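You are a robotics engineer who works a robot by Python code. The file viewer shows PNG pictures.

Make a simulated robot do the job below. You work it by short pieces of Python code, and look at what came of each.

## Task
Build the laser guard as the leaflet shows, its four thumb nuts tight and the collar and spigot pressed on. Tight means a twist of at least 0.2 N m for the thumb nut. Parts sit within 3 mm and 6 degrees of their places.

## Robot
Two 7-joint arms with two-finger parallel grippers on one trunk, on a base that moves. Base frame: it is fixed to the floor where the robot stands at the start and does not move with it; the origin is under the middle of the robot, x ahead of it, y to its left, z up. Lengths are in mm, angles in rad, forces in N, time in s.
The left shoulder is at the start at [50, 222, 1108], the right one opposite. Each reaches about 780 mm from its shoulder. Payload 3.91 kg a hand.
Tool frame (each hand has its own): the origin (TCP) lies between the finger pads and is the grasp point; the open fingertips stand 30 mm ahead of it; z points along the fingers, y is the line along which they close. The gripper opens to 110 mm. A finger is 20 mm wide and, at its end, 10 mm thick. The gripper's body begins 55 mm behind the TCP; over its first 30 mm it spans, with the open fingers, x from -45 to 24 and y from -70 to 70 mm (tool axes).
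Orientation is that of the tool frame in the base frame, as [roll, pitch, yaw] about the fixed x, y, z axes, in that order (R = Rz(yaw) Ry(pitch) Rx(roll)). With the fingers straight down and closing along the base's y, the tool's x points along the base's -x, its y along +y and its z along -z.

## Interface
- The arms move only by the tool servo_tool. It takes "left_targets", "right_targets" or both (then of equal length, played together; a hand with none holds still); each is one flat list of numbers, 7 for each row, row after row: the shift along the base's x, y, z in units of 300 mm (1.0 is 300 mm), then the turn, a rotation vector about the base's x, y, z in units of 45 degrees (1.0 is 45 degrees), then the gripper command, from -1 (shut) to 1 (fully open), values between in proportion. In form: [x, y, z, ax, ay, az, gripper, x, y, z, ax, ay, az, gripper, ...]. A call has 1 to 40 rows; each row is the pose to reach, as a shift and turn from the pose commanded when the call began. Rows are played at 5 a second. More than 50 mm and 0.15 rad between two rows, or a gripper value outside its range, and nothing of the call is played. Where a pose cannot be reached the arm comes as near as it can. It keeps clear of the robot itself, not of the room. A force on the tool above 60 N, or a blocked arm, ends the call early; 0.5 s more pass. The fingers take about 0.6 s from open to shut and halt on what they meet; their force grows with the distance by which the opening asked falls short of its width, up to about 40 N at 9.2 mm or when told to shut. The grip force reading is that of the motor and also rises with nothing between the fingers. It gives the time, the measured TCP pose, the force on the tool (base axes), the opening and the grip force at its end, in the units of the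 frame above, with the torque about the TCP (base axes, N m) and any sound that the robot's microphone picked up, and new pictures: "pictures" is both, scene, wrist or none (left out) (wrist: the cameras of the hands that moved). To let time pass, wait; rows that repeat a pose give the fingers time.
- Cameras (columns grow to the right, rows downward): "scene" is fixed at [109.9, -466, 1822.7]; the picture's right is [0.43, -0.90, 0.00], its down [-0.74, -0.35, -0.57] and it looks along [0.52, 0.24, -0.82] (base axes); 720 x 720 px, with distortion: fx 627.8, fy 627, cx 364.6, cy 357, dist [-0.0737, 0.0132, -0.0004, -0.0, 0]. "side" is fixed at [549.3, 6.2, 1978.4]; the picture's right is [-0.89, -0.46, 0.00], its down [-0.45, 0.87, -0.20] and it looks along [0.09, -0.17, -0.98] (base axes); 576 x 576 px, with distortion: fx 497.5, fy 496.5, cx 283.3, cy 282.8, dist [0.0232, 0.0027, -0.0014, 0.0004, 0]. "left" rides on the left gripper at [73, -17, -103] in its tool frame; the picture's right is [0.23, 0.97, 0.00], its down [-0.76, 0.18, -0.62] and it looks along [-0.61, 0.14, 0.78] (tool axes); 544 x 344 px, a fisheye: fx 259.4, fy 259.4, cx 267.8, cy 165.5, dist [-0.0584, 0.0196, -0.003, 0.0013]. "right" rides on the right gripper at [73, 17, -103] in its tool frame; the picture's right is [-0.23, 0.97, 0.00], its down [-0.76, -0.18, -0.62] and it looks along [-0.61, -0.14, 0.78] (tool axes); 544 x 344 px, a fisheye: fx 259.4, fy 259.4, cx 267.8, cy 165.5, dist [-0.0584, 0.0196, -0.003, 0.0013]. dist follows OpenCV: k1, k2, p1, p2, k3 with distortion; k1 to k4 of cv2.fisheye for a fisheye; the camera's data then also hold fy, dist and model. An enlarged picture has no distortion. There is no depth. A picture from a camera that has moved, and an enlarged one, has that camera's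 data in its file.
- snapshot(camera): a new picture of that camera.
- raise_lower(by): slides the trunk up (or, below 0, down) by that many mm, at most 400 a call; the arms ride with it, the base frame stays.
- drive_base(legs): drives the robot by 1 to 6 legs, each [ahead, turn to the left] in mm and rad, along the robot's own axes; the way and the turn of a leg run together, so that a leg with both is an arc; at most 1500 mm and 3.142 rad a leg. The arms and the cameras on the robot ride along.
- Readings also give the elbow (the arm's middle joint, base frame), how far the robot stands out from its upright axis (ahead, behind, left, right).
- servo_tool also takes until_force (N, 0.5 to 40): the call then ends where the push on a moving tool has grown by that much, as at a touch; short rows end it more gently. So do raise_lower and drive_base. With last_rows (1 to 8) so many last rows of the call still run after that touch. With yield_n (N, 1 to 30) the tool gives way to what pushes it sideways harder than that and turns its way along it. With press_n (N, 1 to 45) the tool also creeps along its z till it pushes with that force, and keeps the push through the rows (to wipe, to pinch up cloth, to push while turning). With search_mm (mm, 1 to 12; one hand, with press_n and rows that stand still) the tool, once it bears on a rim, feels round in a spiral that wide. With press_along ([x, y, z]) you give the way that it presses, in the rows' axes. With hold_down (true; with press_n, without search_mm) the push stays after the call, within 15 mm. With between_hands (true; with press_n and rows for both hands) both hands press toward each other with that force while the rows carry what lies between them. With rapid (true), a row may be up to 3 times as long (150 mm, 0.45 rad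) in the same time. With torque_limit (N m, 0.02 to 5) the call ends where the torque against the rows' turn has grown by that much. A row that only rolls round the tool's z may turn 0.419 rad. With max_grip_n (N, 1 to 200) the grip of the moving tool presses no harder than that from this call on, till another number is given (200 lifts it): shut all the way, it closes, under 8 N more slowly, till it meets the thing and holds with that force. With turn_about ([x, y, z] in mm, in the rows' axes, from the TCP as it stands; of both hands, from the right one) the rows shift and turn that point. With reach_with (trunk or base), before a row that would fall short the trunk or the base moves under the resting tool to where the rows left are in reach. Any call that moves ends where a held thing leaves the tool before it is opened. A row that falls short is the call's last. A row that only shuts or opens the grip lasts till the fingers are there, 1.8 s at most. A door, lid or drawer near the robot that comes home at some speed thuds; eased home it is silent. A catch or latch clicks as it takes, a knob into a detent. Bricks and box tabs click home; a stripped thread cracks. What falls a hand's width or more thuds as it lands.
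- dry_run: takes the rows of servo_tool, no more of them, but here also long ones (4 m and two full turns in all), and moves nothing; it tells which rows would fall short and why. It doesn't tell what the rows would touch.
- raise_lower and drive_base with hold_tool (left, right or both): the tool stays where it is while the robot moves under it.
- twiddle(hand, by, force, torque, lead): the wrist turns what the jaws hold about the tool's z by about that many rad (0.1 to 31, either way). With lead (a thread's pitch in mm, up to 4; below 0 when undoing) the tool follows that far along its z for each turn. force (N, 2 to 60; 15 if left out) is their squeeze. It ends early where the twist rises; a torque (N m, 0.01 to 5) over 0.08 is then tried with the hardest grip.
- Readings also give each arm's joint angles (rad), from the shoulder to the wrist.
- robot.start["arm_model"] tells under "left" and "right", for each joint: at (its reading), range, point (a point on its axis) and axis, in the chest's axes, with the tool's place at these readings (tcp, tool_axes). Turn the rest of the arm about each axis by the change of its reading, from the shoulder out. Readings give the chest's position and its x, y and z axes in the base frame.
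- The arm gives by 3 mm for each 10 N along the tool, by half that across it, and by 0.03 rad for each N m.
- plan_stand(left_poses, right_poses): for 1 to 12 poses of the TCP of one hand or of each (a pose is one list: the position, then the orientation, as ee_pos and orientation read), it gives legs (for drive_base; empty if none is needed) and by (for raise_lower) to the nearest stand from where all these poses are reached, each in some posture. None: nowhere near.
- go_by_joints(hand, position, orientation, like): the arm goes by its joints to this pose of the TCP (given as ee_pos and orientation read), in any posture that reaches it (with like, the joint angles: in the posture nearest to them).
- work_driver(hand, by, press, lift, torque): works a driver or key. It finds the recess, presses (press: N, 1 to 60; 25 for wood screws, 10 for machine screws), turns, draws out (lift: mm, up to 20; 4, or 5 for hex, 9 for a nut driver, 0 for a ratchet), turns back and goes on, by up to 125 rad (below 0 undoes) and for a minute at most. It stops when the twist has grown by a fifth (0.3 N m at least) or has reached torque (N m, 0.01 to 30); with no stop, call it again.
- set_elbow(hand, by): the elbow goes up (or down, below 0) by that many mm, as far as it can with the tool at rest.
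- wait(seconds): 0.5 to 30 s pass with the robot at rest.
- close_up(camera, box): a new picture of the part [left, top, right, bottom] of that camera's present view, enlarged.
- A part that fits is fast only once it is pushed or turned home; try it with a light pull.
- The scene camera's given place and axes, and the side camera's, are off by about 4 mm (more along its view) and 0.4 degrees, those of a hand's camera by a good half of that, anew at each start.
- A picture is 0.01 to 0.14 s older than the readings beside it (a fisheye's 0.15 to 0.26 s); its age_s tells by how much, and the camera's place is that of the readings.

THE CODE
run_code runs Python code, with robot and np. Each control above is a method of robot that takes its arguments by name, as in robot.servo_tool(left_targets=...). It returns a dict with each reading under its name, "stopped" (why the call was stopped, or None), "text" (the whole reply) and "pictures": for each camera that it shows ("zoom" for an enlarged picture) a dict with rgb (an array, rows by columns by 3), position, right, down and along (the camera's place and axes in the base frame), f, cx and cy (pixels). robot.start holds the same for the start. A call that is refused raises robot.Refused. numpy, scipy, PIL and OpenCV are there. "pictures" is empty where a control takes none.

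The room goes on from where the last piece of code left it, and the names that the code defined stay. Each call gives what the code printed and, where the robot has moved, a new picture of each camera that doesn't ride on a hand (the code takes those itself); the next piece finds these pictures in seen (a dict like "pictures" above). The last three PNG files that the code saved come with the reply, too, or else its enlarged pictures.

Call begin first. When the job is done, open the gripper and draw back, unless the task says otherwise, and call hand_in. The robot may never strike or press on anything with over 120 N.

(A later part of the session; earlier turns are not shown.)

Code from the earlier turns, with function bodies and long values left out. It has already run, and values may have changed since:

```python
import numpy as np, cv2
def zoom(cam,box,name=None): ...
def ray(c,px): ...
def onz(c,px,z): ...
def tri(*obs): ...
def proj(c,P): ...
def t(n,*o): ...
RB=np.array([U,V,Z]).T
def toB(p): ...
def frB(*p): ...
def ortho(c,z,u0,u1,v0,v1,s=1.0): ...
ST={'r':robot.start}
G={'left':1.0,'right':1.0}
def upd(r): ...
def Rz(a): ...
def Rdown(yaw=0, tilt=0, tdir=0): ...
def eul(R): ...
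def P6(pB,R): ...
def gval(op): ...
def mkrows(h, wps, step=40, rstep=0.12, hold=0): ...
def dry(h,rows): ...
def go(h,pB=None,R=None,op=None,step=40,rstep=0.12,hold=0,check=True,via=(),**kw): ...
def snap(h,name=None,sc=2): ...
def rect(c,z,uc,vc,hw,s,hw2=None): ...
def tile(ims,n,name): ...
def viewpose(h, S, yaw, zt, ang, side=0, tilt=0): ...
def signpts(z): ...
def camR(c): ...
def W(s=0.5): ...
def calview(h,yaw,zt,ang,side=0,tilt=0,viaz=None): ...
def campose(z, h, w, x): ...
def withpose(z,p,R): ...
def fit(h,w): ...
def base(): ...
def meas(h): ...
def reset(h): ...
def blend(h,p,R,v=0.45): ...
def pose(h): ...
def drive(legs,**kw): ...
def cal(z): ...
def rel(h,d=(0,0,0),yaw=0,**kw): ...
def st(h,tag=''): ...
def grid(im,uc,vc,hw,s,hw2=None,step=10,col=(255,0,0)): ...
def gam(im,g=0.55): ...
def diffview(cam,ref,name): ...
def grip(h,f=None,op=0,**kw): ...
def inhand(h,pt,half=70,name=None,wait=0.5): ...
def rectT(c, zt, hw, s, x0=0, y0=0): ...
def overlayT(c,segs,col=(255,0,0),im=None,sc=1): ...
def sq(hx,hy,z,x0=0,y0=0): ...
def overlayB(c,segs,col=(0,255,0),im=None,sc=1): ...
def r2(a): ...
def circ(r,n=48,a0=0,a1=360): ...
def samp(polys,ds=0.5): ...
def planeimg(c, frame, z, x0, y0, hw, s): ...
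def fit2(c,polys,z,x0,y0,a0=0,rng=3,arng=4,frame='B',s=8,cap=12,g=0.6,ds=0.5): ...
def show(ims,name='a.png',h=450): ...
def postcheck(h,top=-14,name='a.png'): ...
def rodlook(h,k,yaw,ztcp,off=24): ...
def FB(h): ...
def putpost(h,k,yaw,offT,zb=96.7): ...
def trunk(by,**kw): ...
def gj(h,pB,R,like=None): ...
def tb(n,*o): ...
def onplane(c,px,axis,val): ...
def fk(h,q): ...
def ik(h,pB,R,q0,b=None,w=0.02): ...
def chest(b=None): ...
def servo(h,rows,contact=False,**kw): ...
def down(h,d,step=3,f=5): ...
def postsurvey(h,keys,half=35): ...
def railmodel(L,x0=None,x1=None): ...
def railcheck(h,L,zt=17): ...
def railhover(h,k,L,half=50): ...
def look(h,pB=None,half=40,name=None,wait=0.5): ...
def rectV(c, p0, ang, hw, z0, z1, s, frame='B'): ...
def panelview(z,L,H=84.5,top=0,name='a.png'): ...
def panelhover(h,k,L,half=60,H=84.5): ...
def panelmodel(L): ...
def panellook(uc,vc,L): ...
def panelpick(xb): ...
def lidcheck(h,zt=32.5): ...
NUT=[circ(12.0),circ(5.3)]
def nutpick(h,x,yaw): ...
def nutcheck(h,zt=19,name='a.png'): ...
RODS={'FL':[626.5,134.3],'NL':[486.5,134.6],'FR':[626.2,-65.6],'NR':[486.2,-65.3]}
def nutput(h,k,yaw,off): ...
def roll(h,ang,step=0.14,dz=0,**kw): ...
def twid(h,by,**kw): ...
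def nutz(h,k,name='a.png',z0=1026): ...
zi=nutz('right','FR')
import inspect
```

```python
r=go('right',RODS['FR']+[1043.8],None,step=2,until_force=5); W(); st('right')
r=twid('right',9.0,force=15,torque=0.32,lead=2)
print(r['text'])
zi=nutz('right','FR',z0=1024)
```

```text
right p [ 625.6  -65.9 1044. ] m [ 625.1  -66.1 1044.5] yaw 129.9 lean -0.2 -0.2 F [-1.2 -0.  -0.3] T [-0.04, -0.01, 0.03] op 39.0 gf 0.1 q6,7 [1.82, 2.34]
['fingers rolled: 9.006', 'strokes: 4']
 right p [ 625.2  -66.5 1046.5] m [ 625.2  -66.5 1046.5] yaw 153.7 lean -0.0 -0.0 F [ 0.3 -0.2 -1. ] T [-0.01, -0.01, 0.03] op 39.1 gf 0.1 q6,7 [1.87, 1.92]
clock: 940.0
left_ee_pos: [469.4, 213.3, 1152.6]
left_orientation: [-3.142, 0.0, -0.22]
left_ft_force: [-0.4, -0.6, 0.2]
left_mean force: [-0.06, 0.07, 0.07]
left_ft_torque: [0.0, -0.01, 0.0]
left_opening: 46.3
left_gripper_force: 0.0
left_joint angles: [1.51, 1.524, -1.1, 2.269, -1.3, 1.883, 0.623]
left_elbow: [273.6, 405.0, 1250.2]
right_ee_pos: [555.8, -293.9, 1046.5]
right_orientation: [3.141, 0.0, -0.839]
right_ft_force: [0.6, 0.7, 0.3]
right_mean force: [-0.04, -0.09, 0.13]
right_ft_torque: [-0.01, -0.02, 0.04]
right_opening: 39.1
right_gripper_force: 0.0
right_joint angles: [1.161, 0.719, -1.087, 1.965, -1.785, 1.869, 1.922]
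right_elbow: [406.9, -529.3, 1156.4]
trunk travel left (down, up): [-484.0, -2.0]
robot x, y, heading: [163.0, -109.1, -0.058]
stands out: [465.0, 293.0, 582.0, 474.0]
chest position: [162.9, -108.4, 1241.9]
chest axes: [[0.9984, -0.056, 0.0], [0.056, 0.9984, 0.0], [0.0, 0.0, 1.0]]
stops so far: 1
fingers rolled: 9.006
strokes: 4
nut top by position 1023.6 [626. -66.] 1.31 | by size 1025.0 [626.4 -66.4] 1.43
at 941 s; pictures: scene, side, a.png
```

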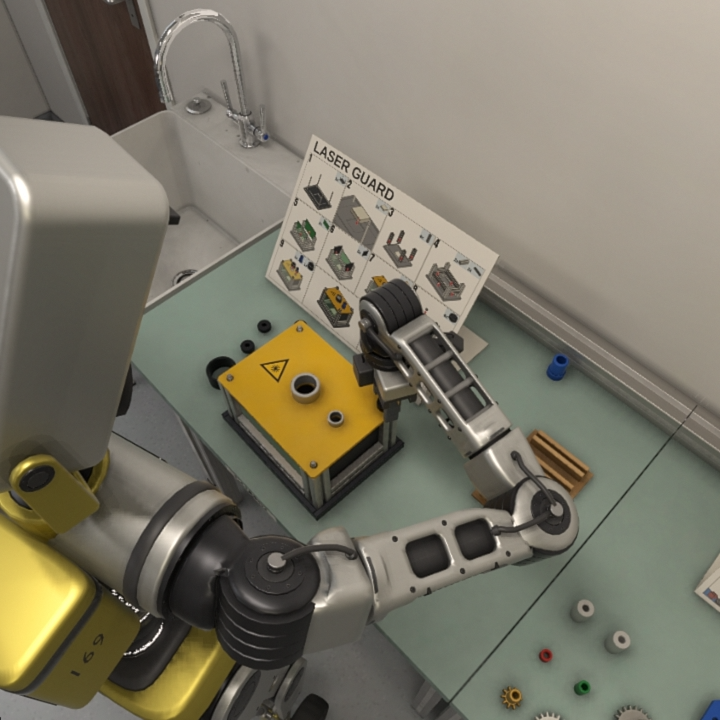

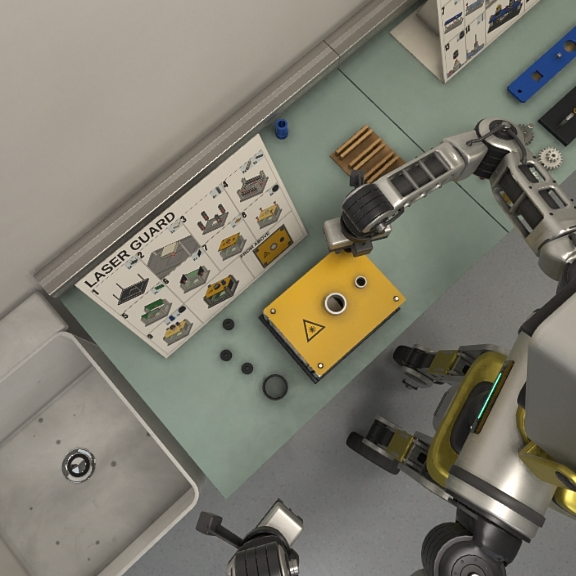

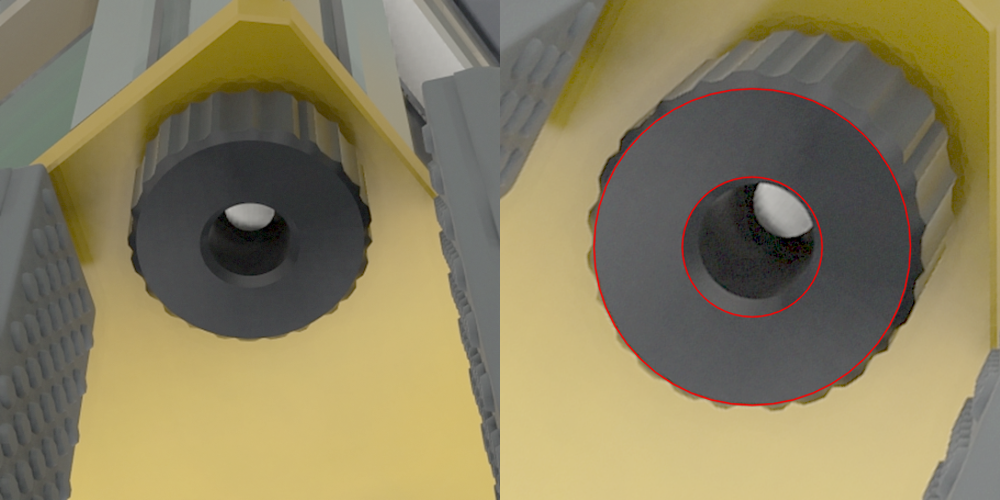

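```python
r=go('right',RODS['FR']+[1043.3],None,step=2,until_force=5); W(); st('right')
r=twid('right',6.3,force=15,torque=0.32,lead=1.25)
zi=nutz('right','FR',z0=1024)
```

```text
right p [ 625.8  -66.1 1043. ] m [ 626.   -66.9 1042.6] yaw 153.7 lean -0.1 0.0 F [-0.1 -0.1  0.9] T [-0.0, -0.02, -0.03] op 39.1 gf 0.0 q6,7 [1.82, 1.93]
['fingers rolled: 6.301', 'strokes: 3']
 right p [ 626.1  -66.5 1045.5] m [ 626.1  -66.5 1045.5] yaw 153.7 lean -0.4 0.1 F [ 0.9 -0.4 -0.5] T [0.02, 0.01, 0.0] op 40.1 gf 0.0 q6,7 [1.88, 1.91]
nut top by position 1025.3 [625.8 -65.3] 1.46 | by size 1025.0 [625.8 -65.3] 1.46
at 974 s; pictures: scene, side, a.png
```

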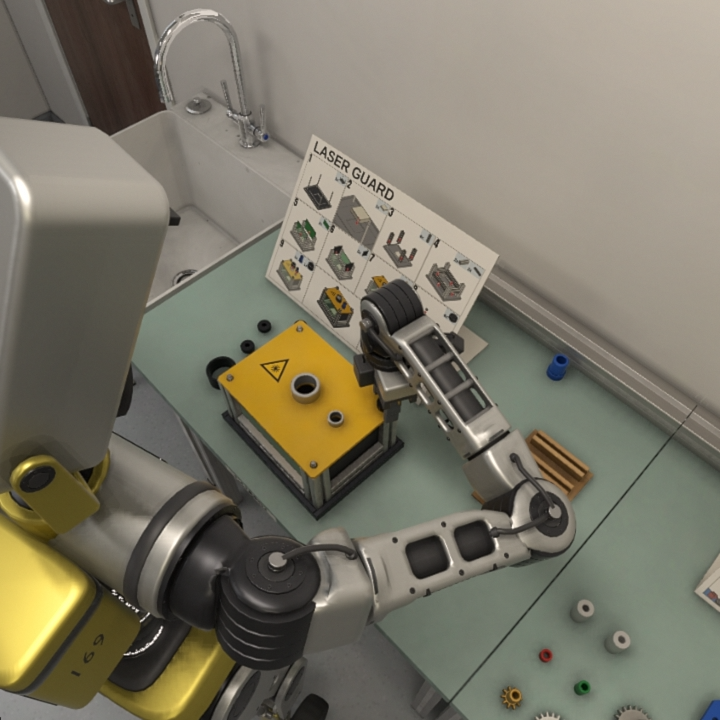

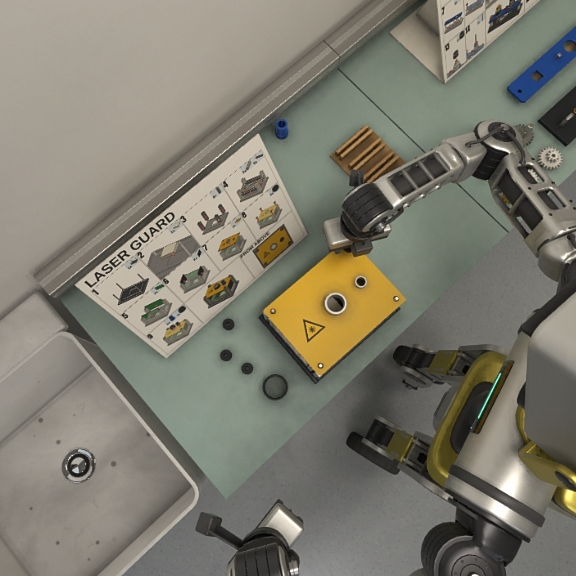

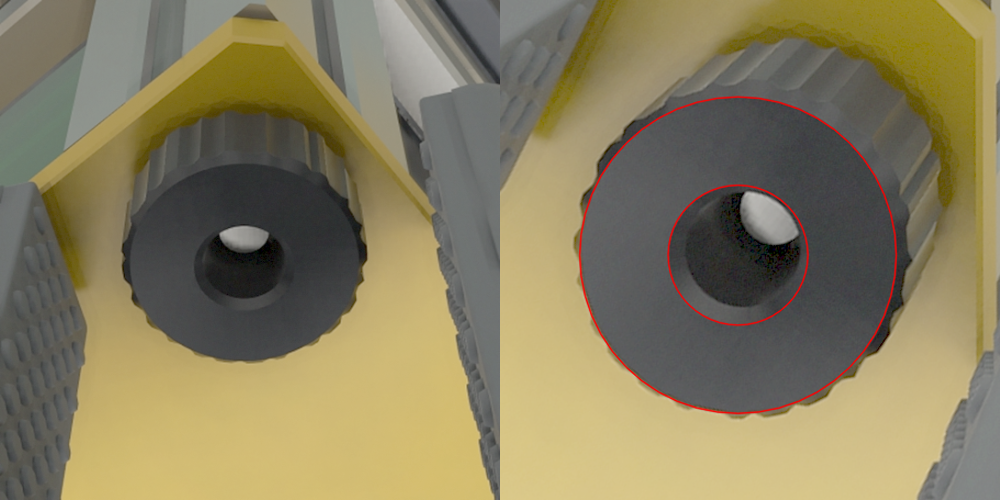

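```python
r=roll('right',-1.6); W(); 
r=go('right',RODS['FR']+[1042.8],None,step=2,until_force=5); W(); st('right')
grip('right',200); W(); st('right','gripped')
def tz(h,n=1):
    v=[]
    for i in range(n):
        r=W(0.5); v.append(r[h+'_ft_torque'][2])
    return np.mean(v)
print('T0',tz('right',3))
for i in range(6):
    r=roll('right',0.08,step=0.04,torque_limit=0.3); t=tz('right',2); st('right'); print(i,'Tz',t,r['stopped'])
    if abs(t)>0.27 or r['stopped']: break
z=inhand('right',[0,0,22],50,'a.png')
```

```text
right p [ 626.1  -66.2 1042.2] m [ 626.4  -66.8 1041.6] yaw -114.7 lean -0.1 -0.4 F [-0.9 -0.1  1. ] T [0.03, 0.01, -0.01] op 40.1 gf 0.1 q6,7 [1.76, 0.35]
gripped right p [ 626.1  -66.2 1042.2] m [ 626.1  -66.8 1041.6] yaw -114.7 lean -0.1 -0.4 F [-1.4  0.8  0.1] T [0.01, 0.01, 0.02] op 24.6 gf 40.1 q6,7 [1.76, 0.35]
T0 0.01
 right p [ 626.1  -66.2 1042.2] m [ 626.1  -66.8 1041.6] yaw -119.3 lean -0.1 -0.3 F [-0.4 -0.1  0.1] T [0.01, 0.01, 0.08] op 24.6 gf 39.7 q6,7 [1.76, 0.42]
0 Tz 0.09 None
 right p [ 626.1  -66.2 1042.2] m [ 626.1  -66.8 1041.6] yaw -123.9 lean -0.1 -0.3 F [-2.8  1.6  0.3] T [-0.03, -0.02, 0.11] op 24.6 gf 40.1 q6,7 [1.77, 0.5]
1 Tz 0.11499999999999999 None
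 right p [ 626.1  -66.2 1042.2] m [ 626.1  -66.8 1041.6] yaw -128.4 lean -0.2 -0.3 F [-1.6  2.2  0.7] T [-0.0, 0.01, 0.1] op 24.6 gf 39.9 q6,7 [1.77, 0.58]
2 Tz 0.11 None
 right p [ 626.1  -66.2 1042.2] m [ 626.1  -66.8 1041.6] yaw -133.0 lean -0.2 -0.3 F [-2.4  2.  -0.4] T [-0.01, -0.02, 0.14] op 24.6 gf 40.2 q6,7 [1.77, 0.66]
3 Tz 0.15000000000000002 None
 right p [ 626.1  -66.2 1042.2] m [ 626.2  -66.7 1041.6] yaw -137.6 lean -0.2 -0.3 F [-3.2  1.2 -0.9] T [-0.05, -0.02, 0.12] op 24.6 gf 39.8 q6,7 [1.77, 0.73]
4 Tz 0.14 None
 right p [ 626.1  -66.2 1042.2] m [ 626.2  -66.7 1041.6] yaw -142.2 lean -0.2 -0.3 F [-2.8  1.6  0. ] T [-0.07, 0.01, 0.16] op 24.6 gf 39.9 q6,7 [1.78, 0.81]
5 Tz 0.165 None
at 992 s; pictures: scene, side, a.png
```

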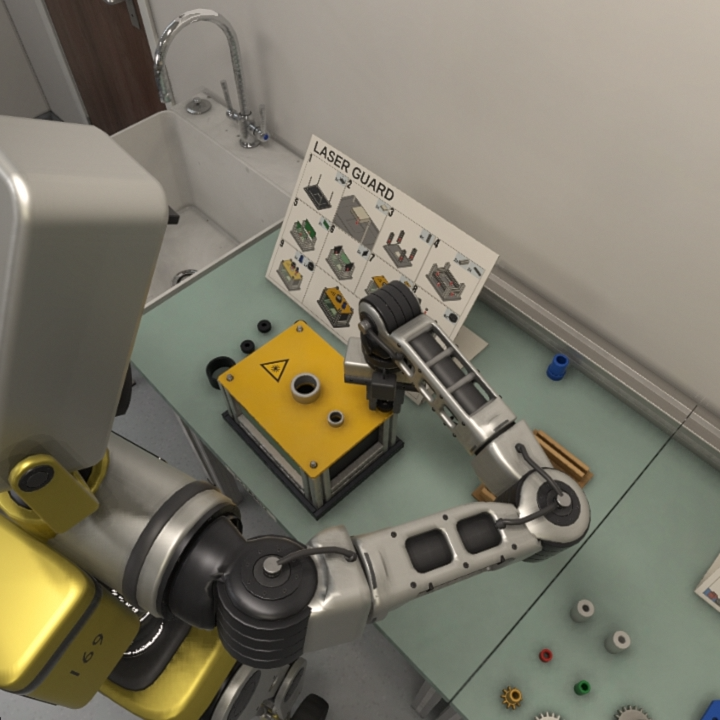

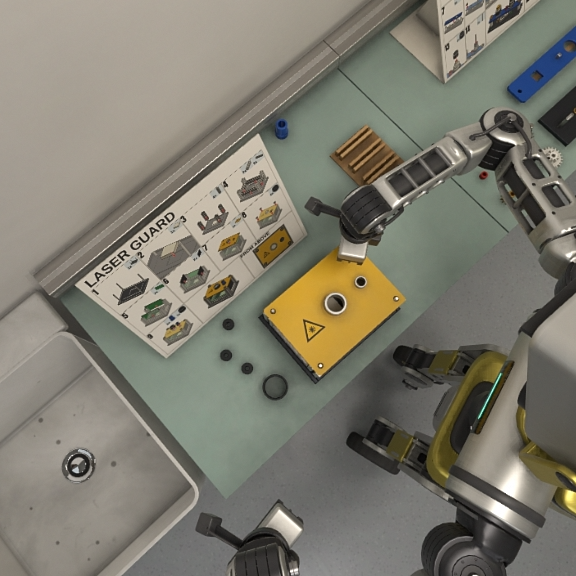

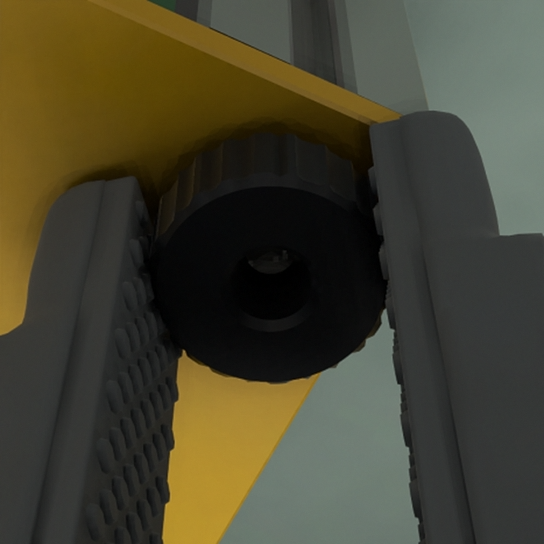

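```python
for i in range(12):
    r=roll('right',0.08,step=0.04,torque_limit=0.3); t=tz('right',3); print(i,'Tz %.3f'%t,r['stopped'],RB.T@np.array(ST['r']['right_ft_force']),ST['r']['right_opening'],ST['r']['right_joint angles'][6])
    if abs(t)>0.30 or r['stopped']: break
st('right')
z=inhand('right',[0,0,22],50); show([gam(z['rgb'],0.5)],'a.png',600)
```

```text
0 Tz 0.133 None [-2.7  3.8  0.6] 24.6 0.892
1 Tz 0.160 None [-2.5  1.9 -1. ] 24.6 0.972
2 Tz 0.163 None [-2.2  2.2 -0.8] 24.6 1.054
3 Tz 0.153 None [-2.7  2.7  0. ] 24.6 1.129
4 Tz 0.150 None [-1.8  3.5  0.2] 24.6 1.213
5 Tz 0.173 None [-3.8  2.9 -0.1] 24.6 1.29
6 Tz 0.177 None [-2.4  2.2  0.1] 24.6 1.372
  !! stopped in row 2 (right hand): the torque grew by the amount asked; the commanded pose is now the me of 2 rows []
7 Tz -0.050 stopped in row 2 (right hand): the torque grew by the amount asked; the commanded pose is now the measured one [0.  0.5 0.2] 24.6 1.415
 right p [ 626.4  -66.8 1041.6] m [ 626.4  -66.8 1041.6] yaw -177.1 lean -0.4 0.0 F [0.  0.5 0.2] T [0.02, 0.05, 0.0] op 24.6 gf 39.9 q6,7 [1.78, 1.42]
at 1010 s; pictures: scene, side, a.png
```

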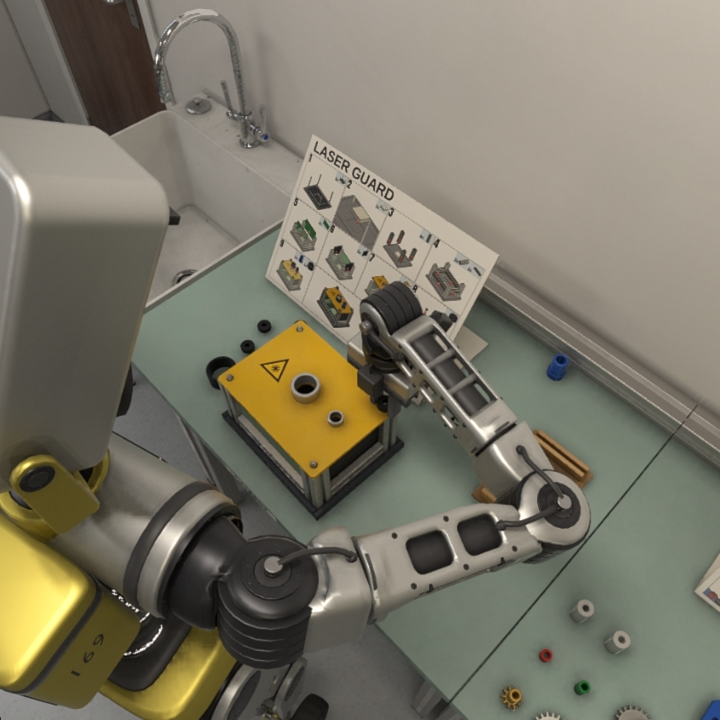

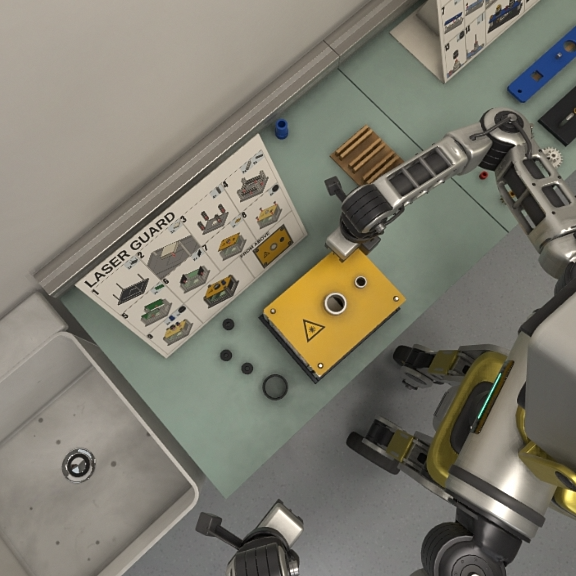

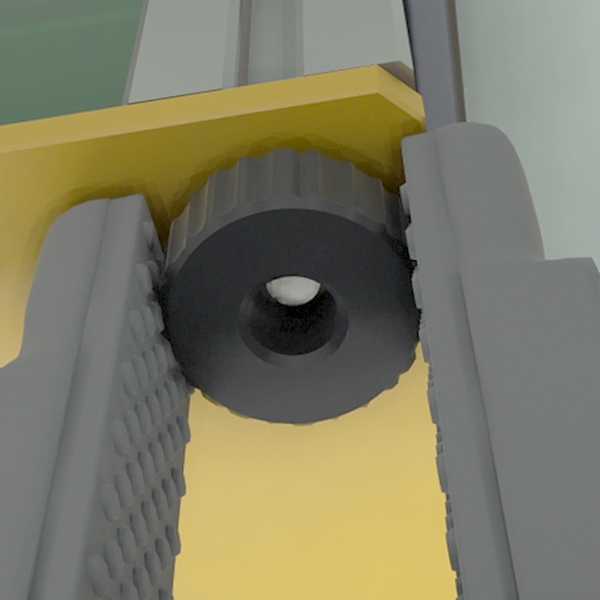

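```python
def flute(z,cen,frame='T',zz=19.3,r=12.6):
    # angular intensity profile near the rim
    s=14; hw=18
    im=planeimg(z,frame,zz,cen[0],cen[1],hw,s).astype(np.float32).mean(2)
    a=np.radians(np.arange(0,360,0.5)); 
    I=((r*np.cos(a)+hw)*s).astype(np.float32); J=((r*np.sin(a)+hw)*s).astype(np.float32)
    return cv2.remap(im,J[None],I[None],cv2.INTER_LINEAR)[0]
ims=[]
za=inhand('right',[0,0,22],40); ims.append(gam(za['rgb'],0.5))
for i in range(3):
    r=roll('right',0.015,step=0.015,torque_limit=0.3); t0=r['right_ft_torque'][2]
    ts=[W(0.5)['right_ft_torque'][2] for _ in range(3)]
    print(i,t0,ts,r['stopped'],ST['r']['right_joint angles'][6],ST['r']['right_orientation'])
    if r['stopped'] or max(ts)>0.3: break
zb=inhand('right',[0,0,22],40); ims.append(gam(zb['rgb'],0.5))
show(ims,'a.png',700)
```

```text
!! stopped in row 1 (right hand): the torque grew by the amount asked; the commanded pose is now the me of 1 rows []
0 -0.02 [0.0, 0.02, 0.02] stopped in row 1 (right hand): the torque grew by the amount asked; the commanded pose is now the measured one 1.417 [-3.142, 0.005, -0.325]
at 1013 s; pictures: scene, side, a.png
```

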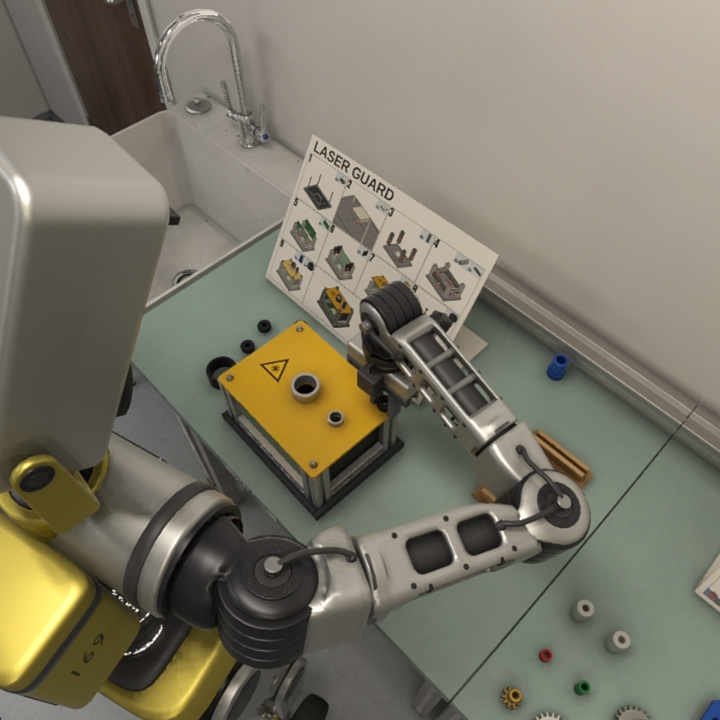

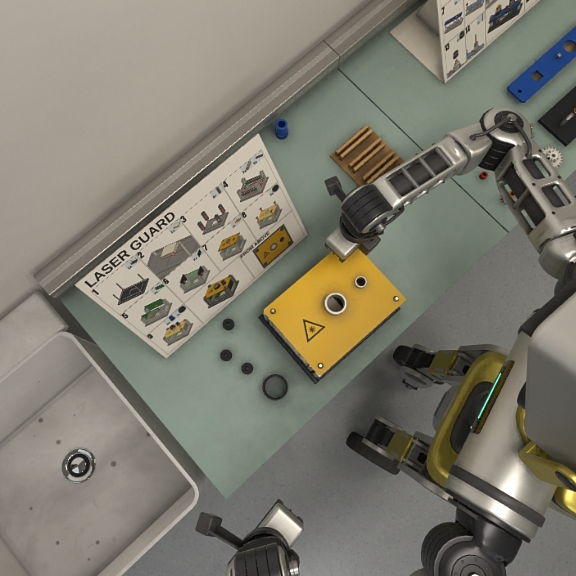

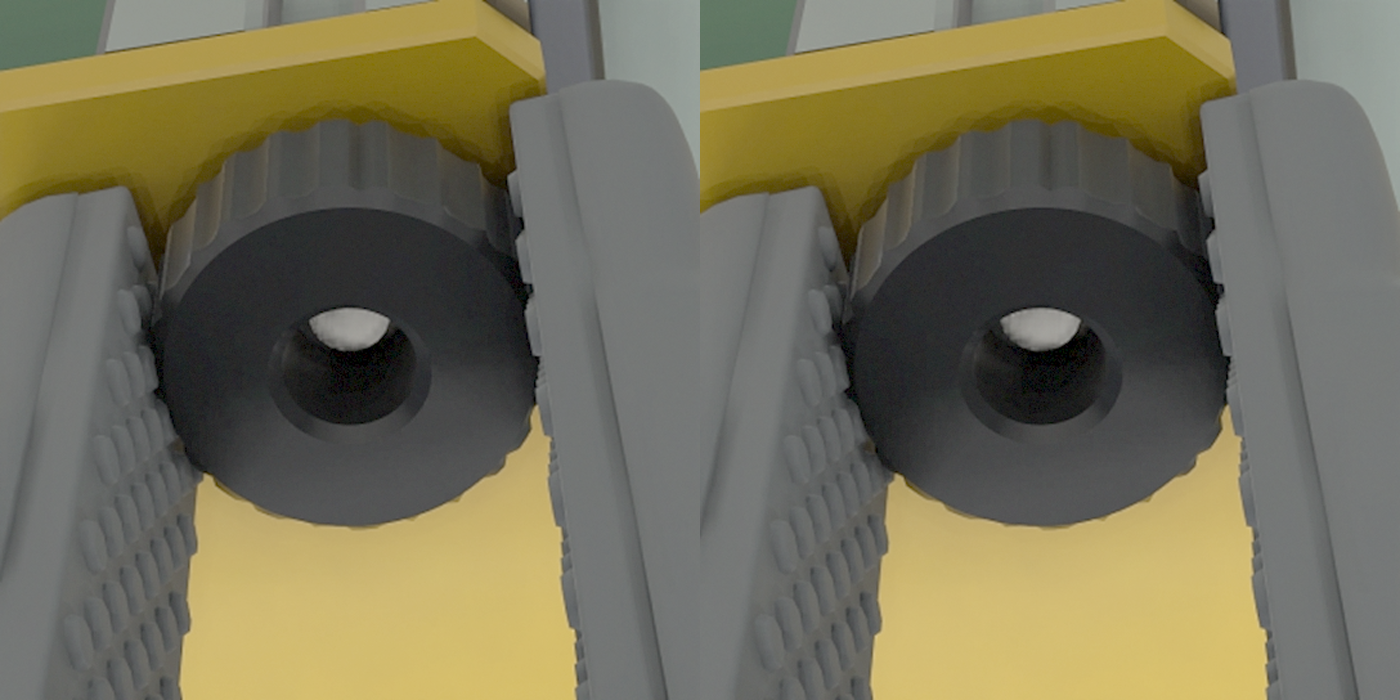

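```python
for i in range(4):
    r=roll('right',0.005,step=0.005,torque_limit=0.35); t0=r['right_ft_torque'][2]
    ts=[W(0.5)['right_ft_torque'][2] for _ in range(5)]
    print(i,t0,ts,r['stopped'],ST['r']['right_joint angles'][6],ST['r']['right_orientation'])
    if r['stopped'] or np.mean(ts)>0.28: break
st('right')
zc=inhand('right',[0,0,22],40)
show([gam(zb['rgb'],0.5),gam(zc['rgb'],0.5)],'a.png',700)
```

```text
0 -0.01 [0.02, 0.06, 0.04, 0.05, -0.01] None 1.417 [-3.14, 0.005, -0.325]
1 0.28 [0.14, 0.12, 0.1, 0.13, 0.14] None 1.422 [-3.141, 0.008, -0.328]
2 0.28 [0.16, 0.14, 0.13, 0.12, 0.1] None 1.428 [-3.139, 0.005, -0.334]
3 0.24 [0.18, 0.11, 0.14, 0.12, 0.08] None 1.433 [-3.139, 0.007, -0.341]
 right p [ 626.4  -66.  1041.6] m [ 626.4  -66.8 1041.6] yaw -178.0 lean -0.3 0.0 F [-1.   0.4 -3.2] T [0.02, -0.06, 0.08] op 24.6 gf 40.1 q6,7 [1.78, 1.43]
at 1025 s; pictures: scene, side, a.png
```

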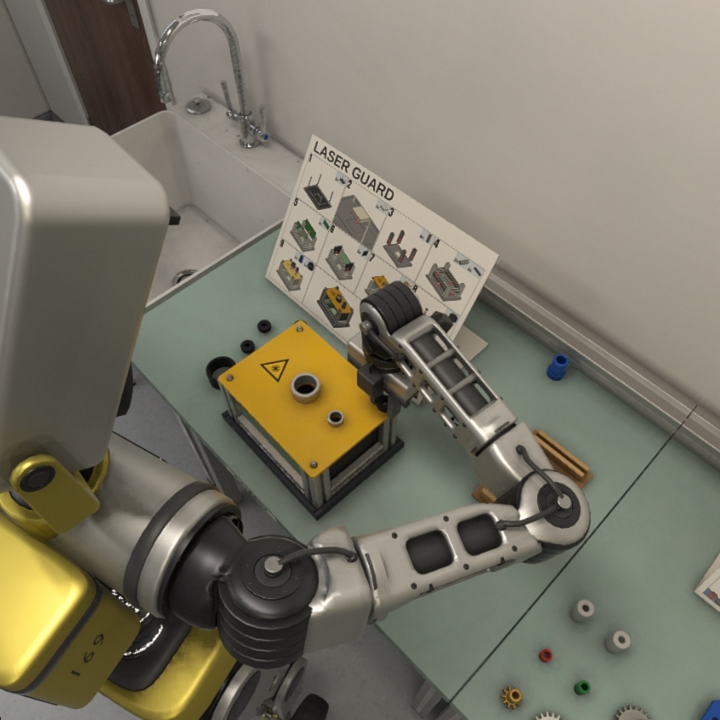

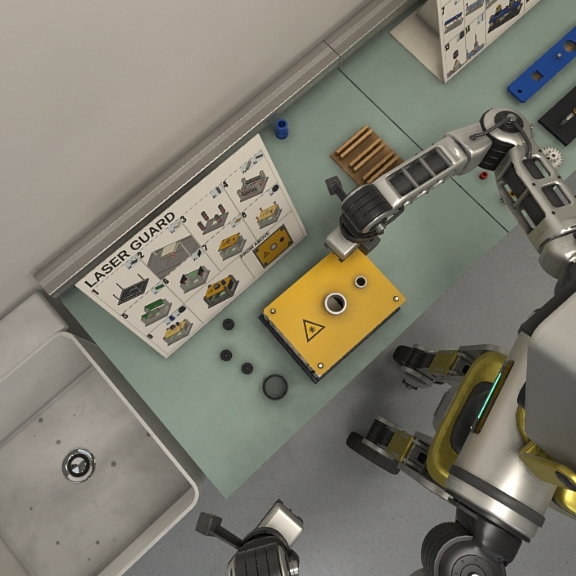

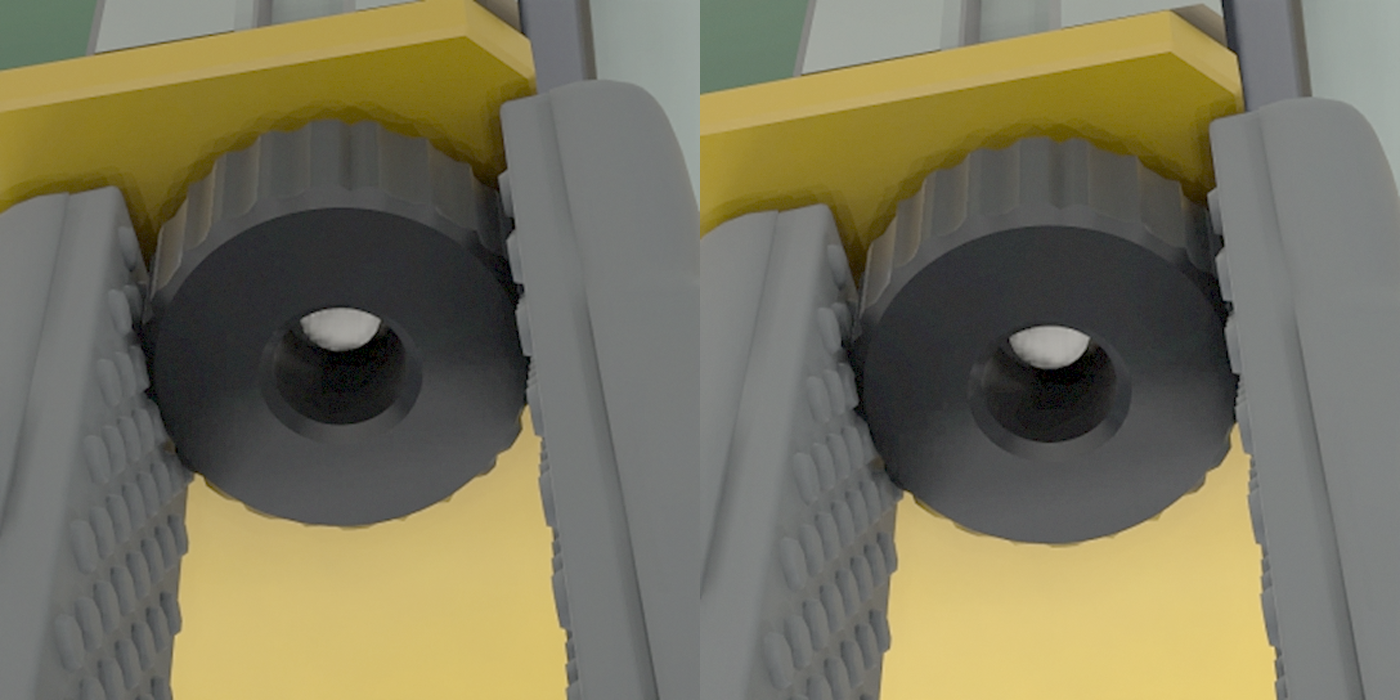

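```python
r=roll('right',-0.004,step=0.004); print([W(0.5)['right_ft_torque'][2] for _ in range(3)])
j0=ST['r']['right_joint angles'][6]
r=roll('right',0.16,step=0.02,torque_limit=0.4); print(r['right_ft_torque'],r['right_joint angles'][6]-j0,[W(0.5)['right_ft_torque'][2] for _ in range(3)])
st('right')
zd=inhand('right',[0,0,22],40)
show([gam(zc['rgb'],0.5),gam(zd['rgb'],0.5)],'a.png',700)
```

```text
[0.1, 0.16, 0.14]
[0.0, 0.03, 0.37] 0.14700000000000002 [0.2, 0.18, 0.13]
 right p [ 626.   -65.6 1041.7] m [ 626.6  -66.9 1041.7] yaw 173.2 lean -0.3 0.1 F [-0.8 -0.4 -3.5] T [-0.02, 0.05, 0.13] op 24.6 gf 39.6 q6,7 [1.78, 1.59]
at 1032 s; pictures: scene, side, a.png
```

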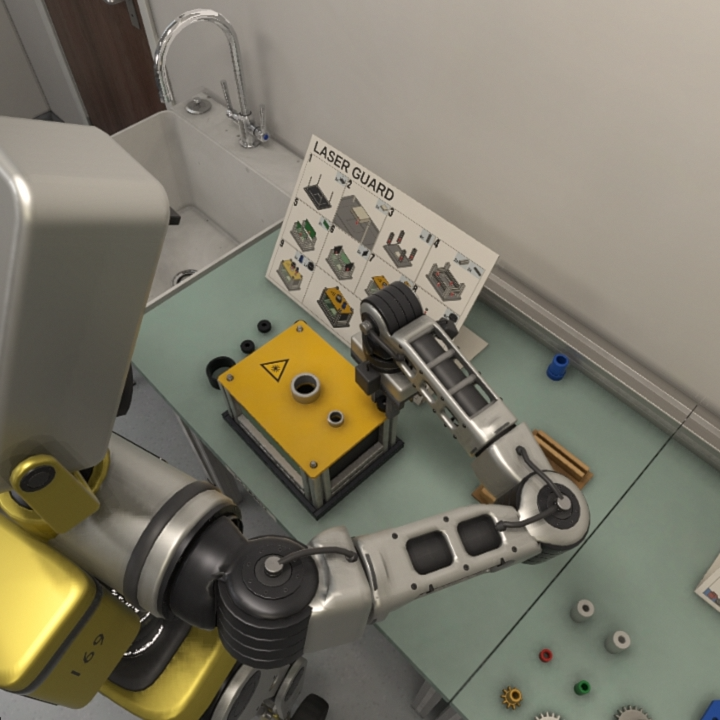

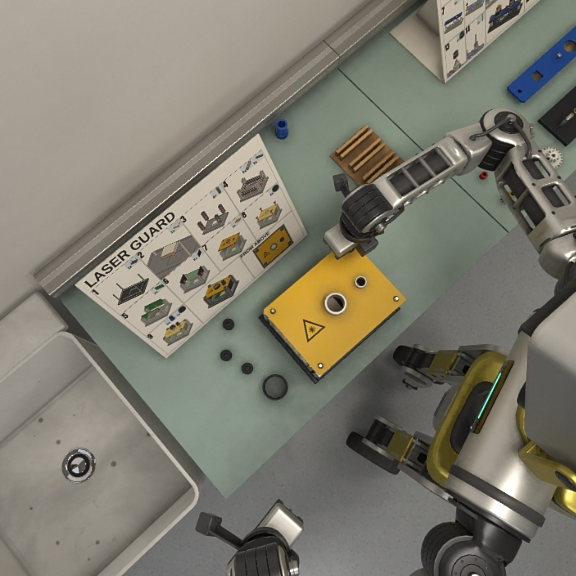

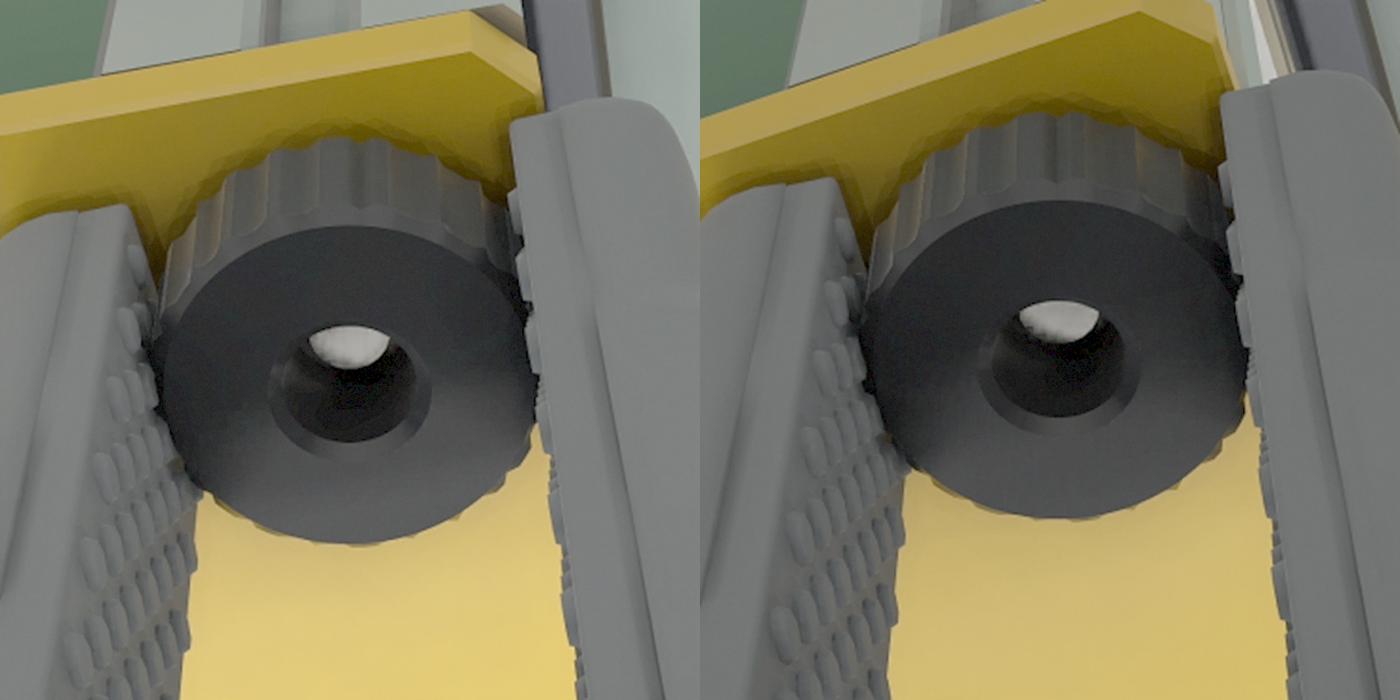

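```python
grip('right',op=40); W()
r=twid('right',1.0,force=15,torque=0.4,lead=1)
zi=nutz('right','FR',z0=1024)
```

```text
['fingers rolled: 0.995', 'strokes: 1']
 right p [ 625.5  -65.7 1043.3] m [ 625.5  -65.7 1043.3] yaw 115.9 lean -0.3 0.3 F [0.2 0.6 1.1] T [0.03, 0.0, -0.03] op 39.1 gf 0.0 q6,7 [1.87, 2.57]
nut top by position 1024.2 [625.9 -65.6] 1.26 | by size 1025.0 [626.  -66.2] 1.39
at 1041 s; pictures: scene, side, a.png
```

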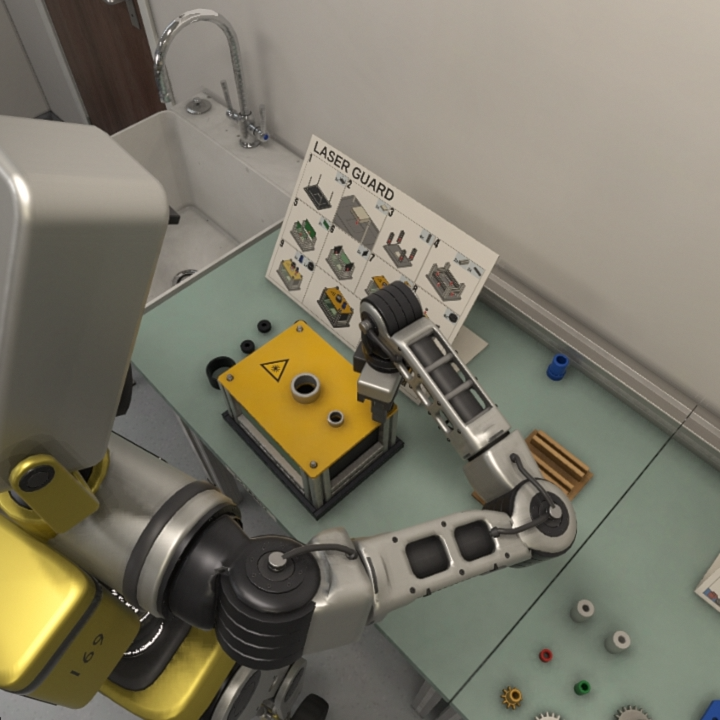

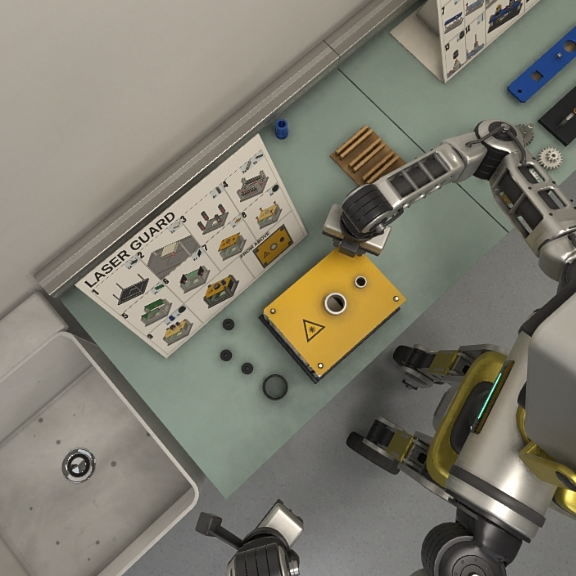

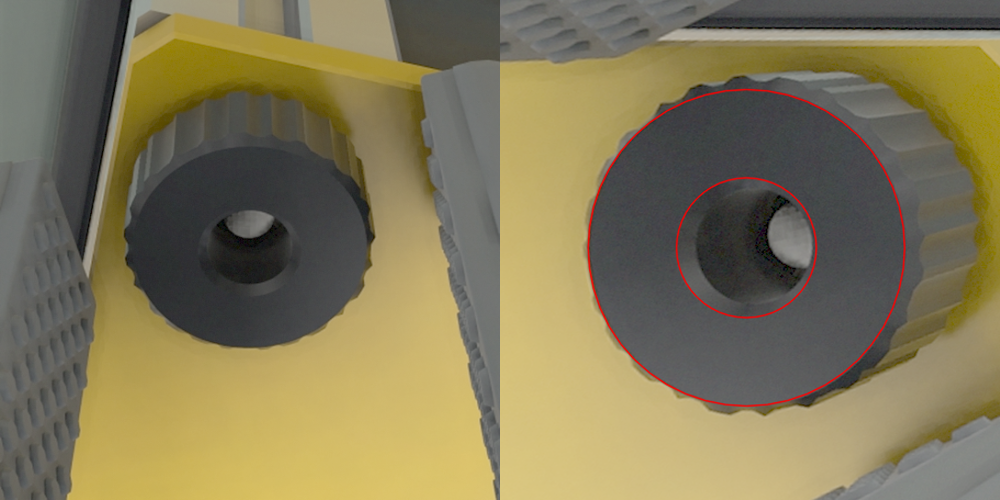

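```python
r=roll('right',-1.0); W()
r=go('right',RODS['FR']+[1042.5],None,step=2,until_force=5); W(); st('right')
grip('right',200); W(); st('right','gripped')
zc=inhand('right',[0,0,22],40)
t0=tz('right',2); j0=ST['r']['right_joint angles'][6]
r=roll('right',0.06,step=0.02,torque_limit=0.5); print(t0,r['right_ft_torque'],r['right_joint angles'][6]-j0,[W(0.5)['right_ft_torque'][2] for _ in range(3)])
zd=inhand('right',[0,0,22],40)
show([gam(zc['rgb'],0.5),gam(zd['rgb'],0.5)],'a.png',700)
```

```text
right p [ 625.   -66.1 1041.9] m [ 623.9  -66.5 1040.9] yaw 173.1 lean -0.4 -0.1 F [ 0.2 -0.  -0.3] T [-0.02, 0.01, -0.02] op 39.1 gf 0.0 q6,7 [1.77, 1.6]
gripped right p [ 625.   -66.1 1041.9] m [ 623.5  -66.7 1041. ] yaw 173.1 lean -0.4 -0.1 F [0.4 1.2 0.6] T [0.07, -0.04, 0.02] op 24.3 gf 40.0 q6,7 [1.76, 1.6]
-0.005 [0.02, -0.04, 0.39] 0.041999999999999815 [0.21, 0.16, 0.1]
at 1051 s; pictures: scene, side, a.png
```

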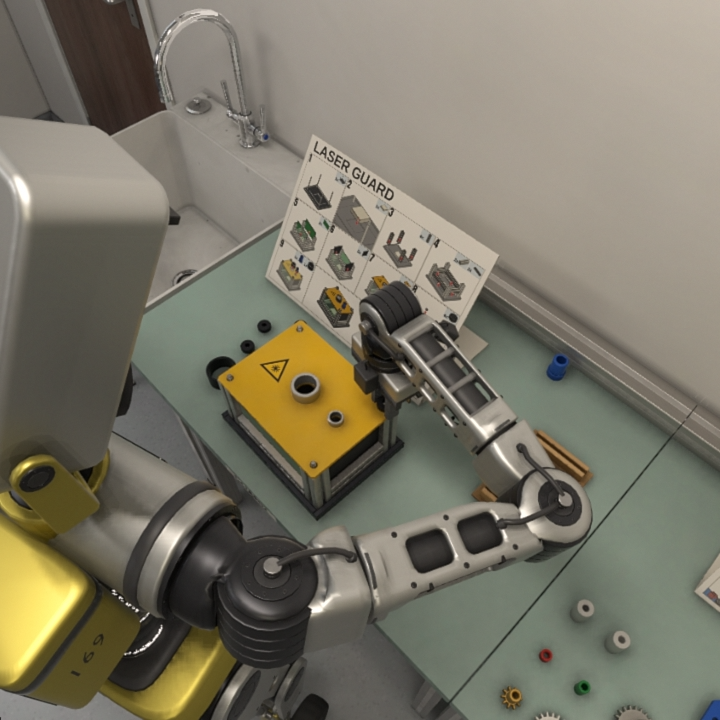

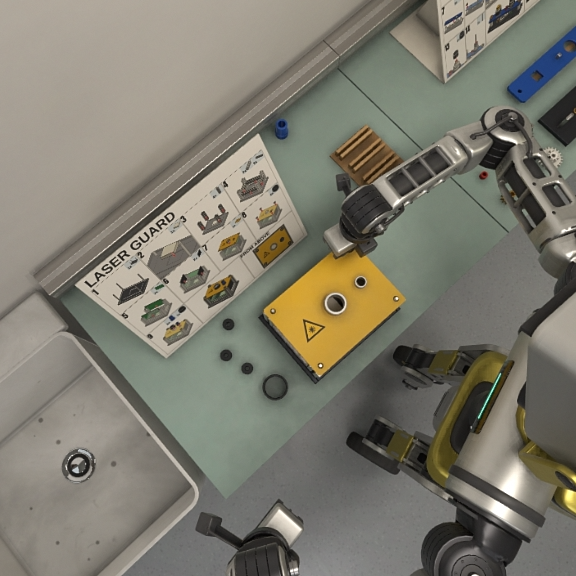

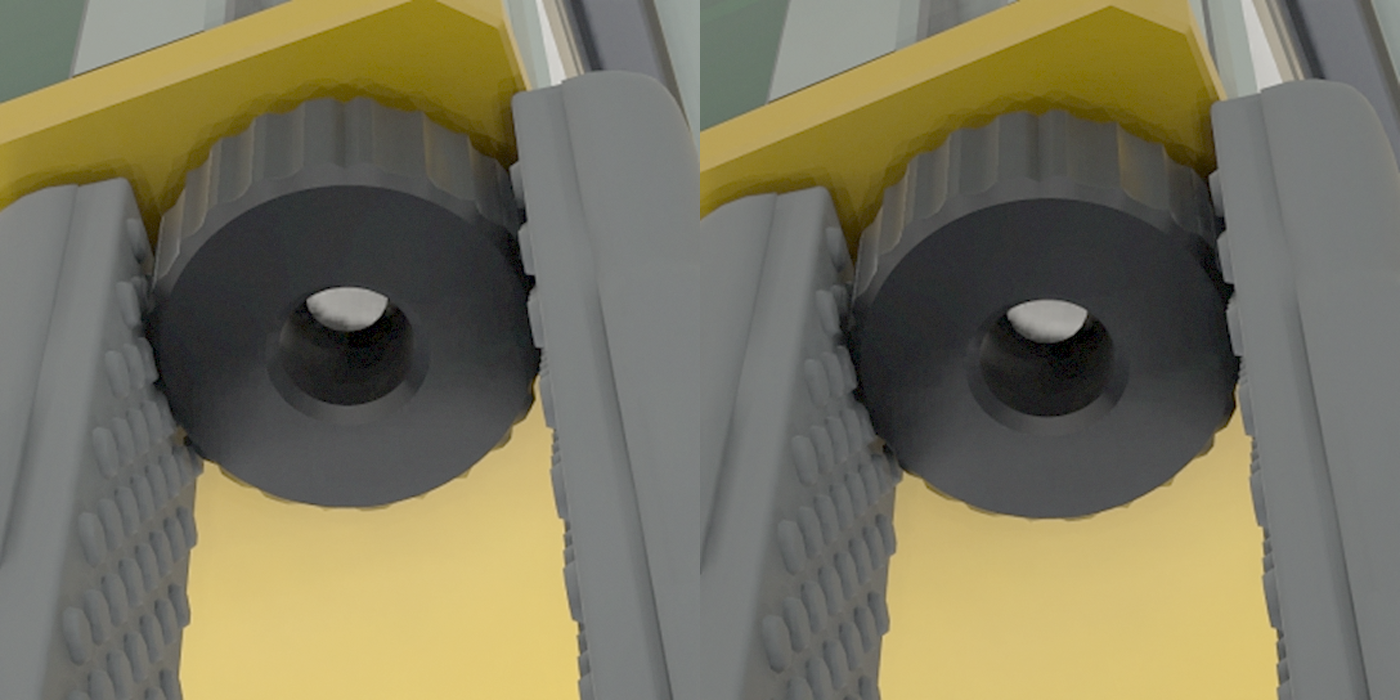

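```python
grip('right',op=44); W()
go('right',RODS['FR']+[1130],None,step=15); st('right')
go('right',[480,-300,1150],Rdown(-180),step=40); st('right')
print(base()); st('left')
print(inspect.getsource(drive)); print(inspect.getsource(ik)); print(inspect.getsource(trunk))
```

```text
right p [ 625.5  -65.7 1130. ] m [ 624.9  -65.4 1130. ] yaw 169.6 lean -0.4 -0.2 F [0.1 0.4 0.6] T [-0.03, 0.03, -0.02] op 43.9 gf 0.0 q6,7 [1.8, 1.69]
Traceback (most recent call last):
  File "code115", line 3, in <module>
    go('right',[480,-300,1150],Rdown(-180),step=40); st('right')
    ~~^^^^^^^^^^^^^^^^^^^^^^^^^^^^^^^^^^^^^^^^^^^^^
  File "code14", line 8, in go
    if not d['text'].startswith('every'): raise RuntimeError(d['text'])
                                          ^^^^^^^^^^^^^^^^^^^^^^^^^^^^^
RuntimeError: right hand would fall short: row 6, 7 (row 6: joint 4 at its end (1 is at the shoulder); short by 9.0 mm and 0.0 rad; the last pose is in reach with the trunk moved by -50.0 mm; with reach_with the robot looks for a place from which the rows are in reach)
at 1054 s; pictures: scene, side
```

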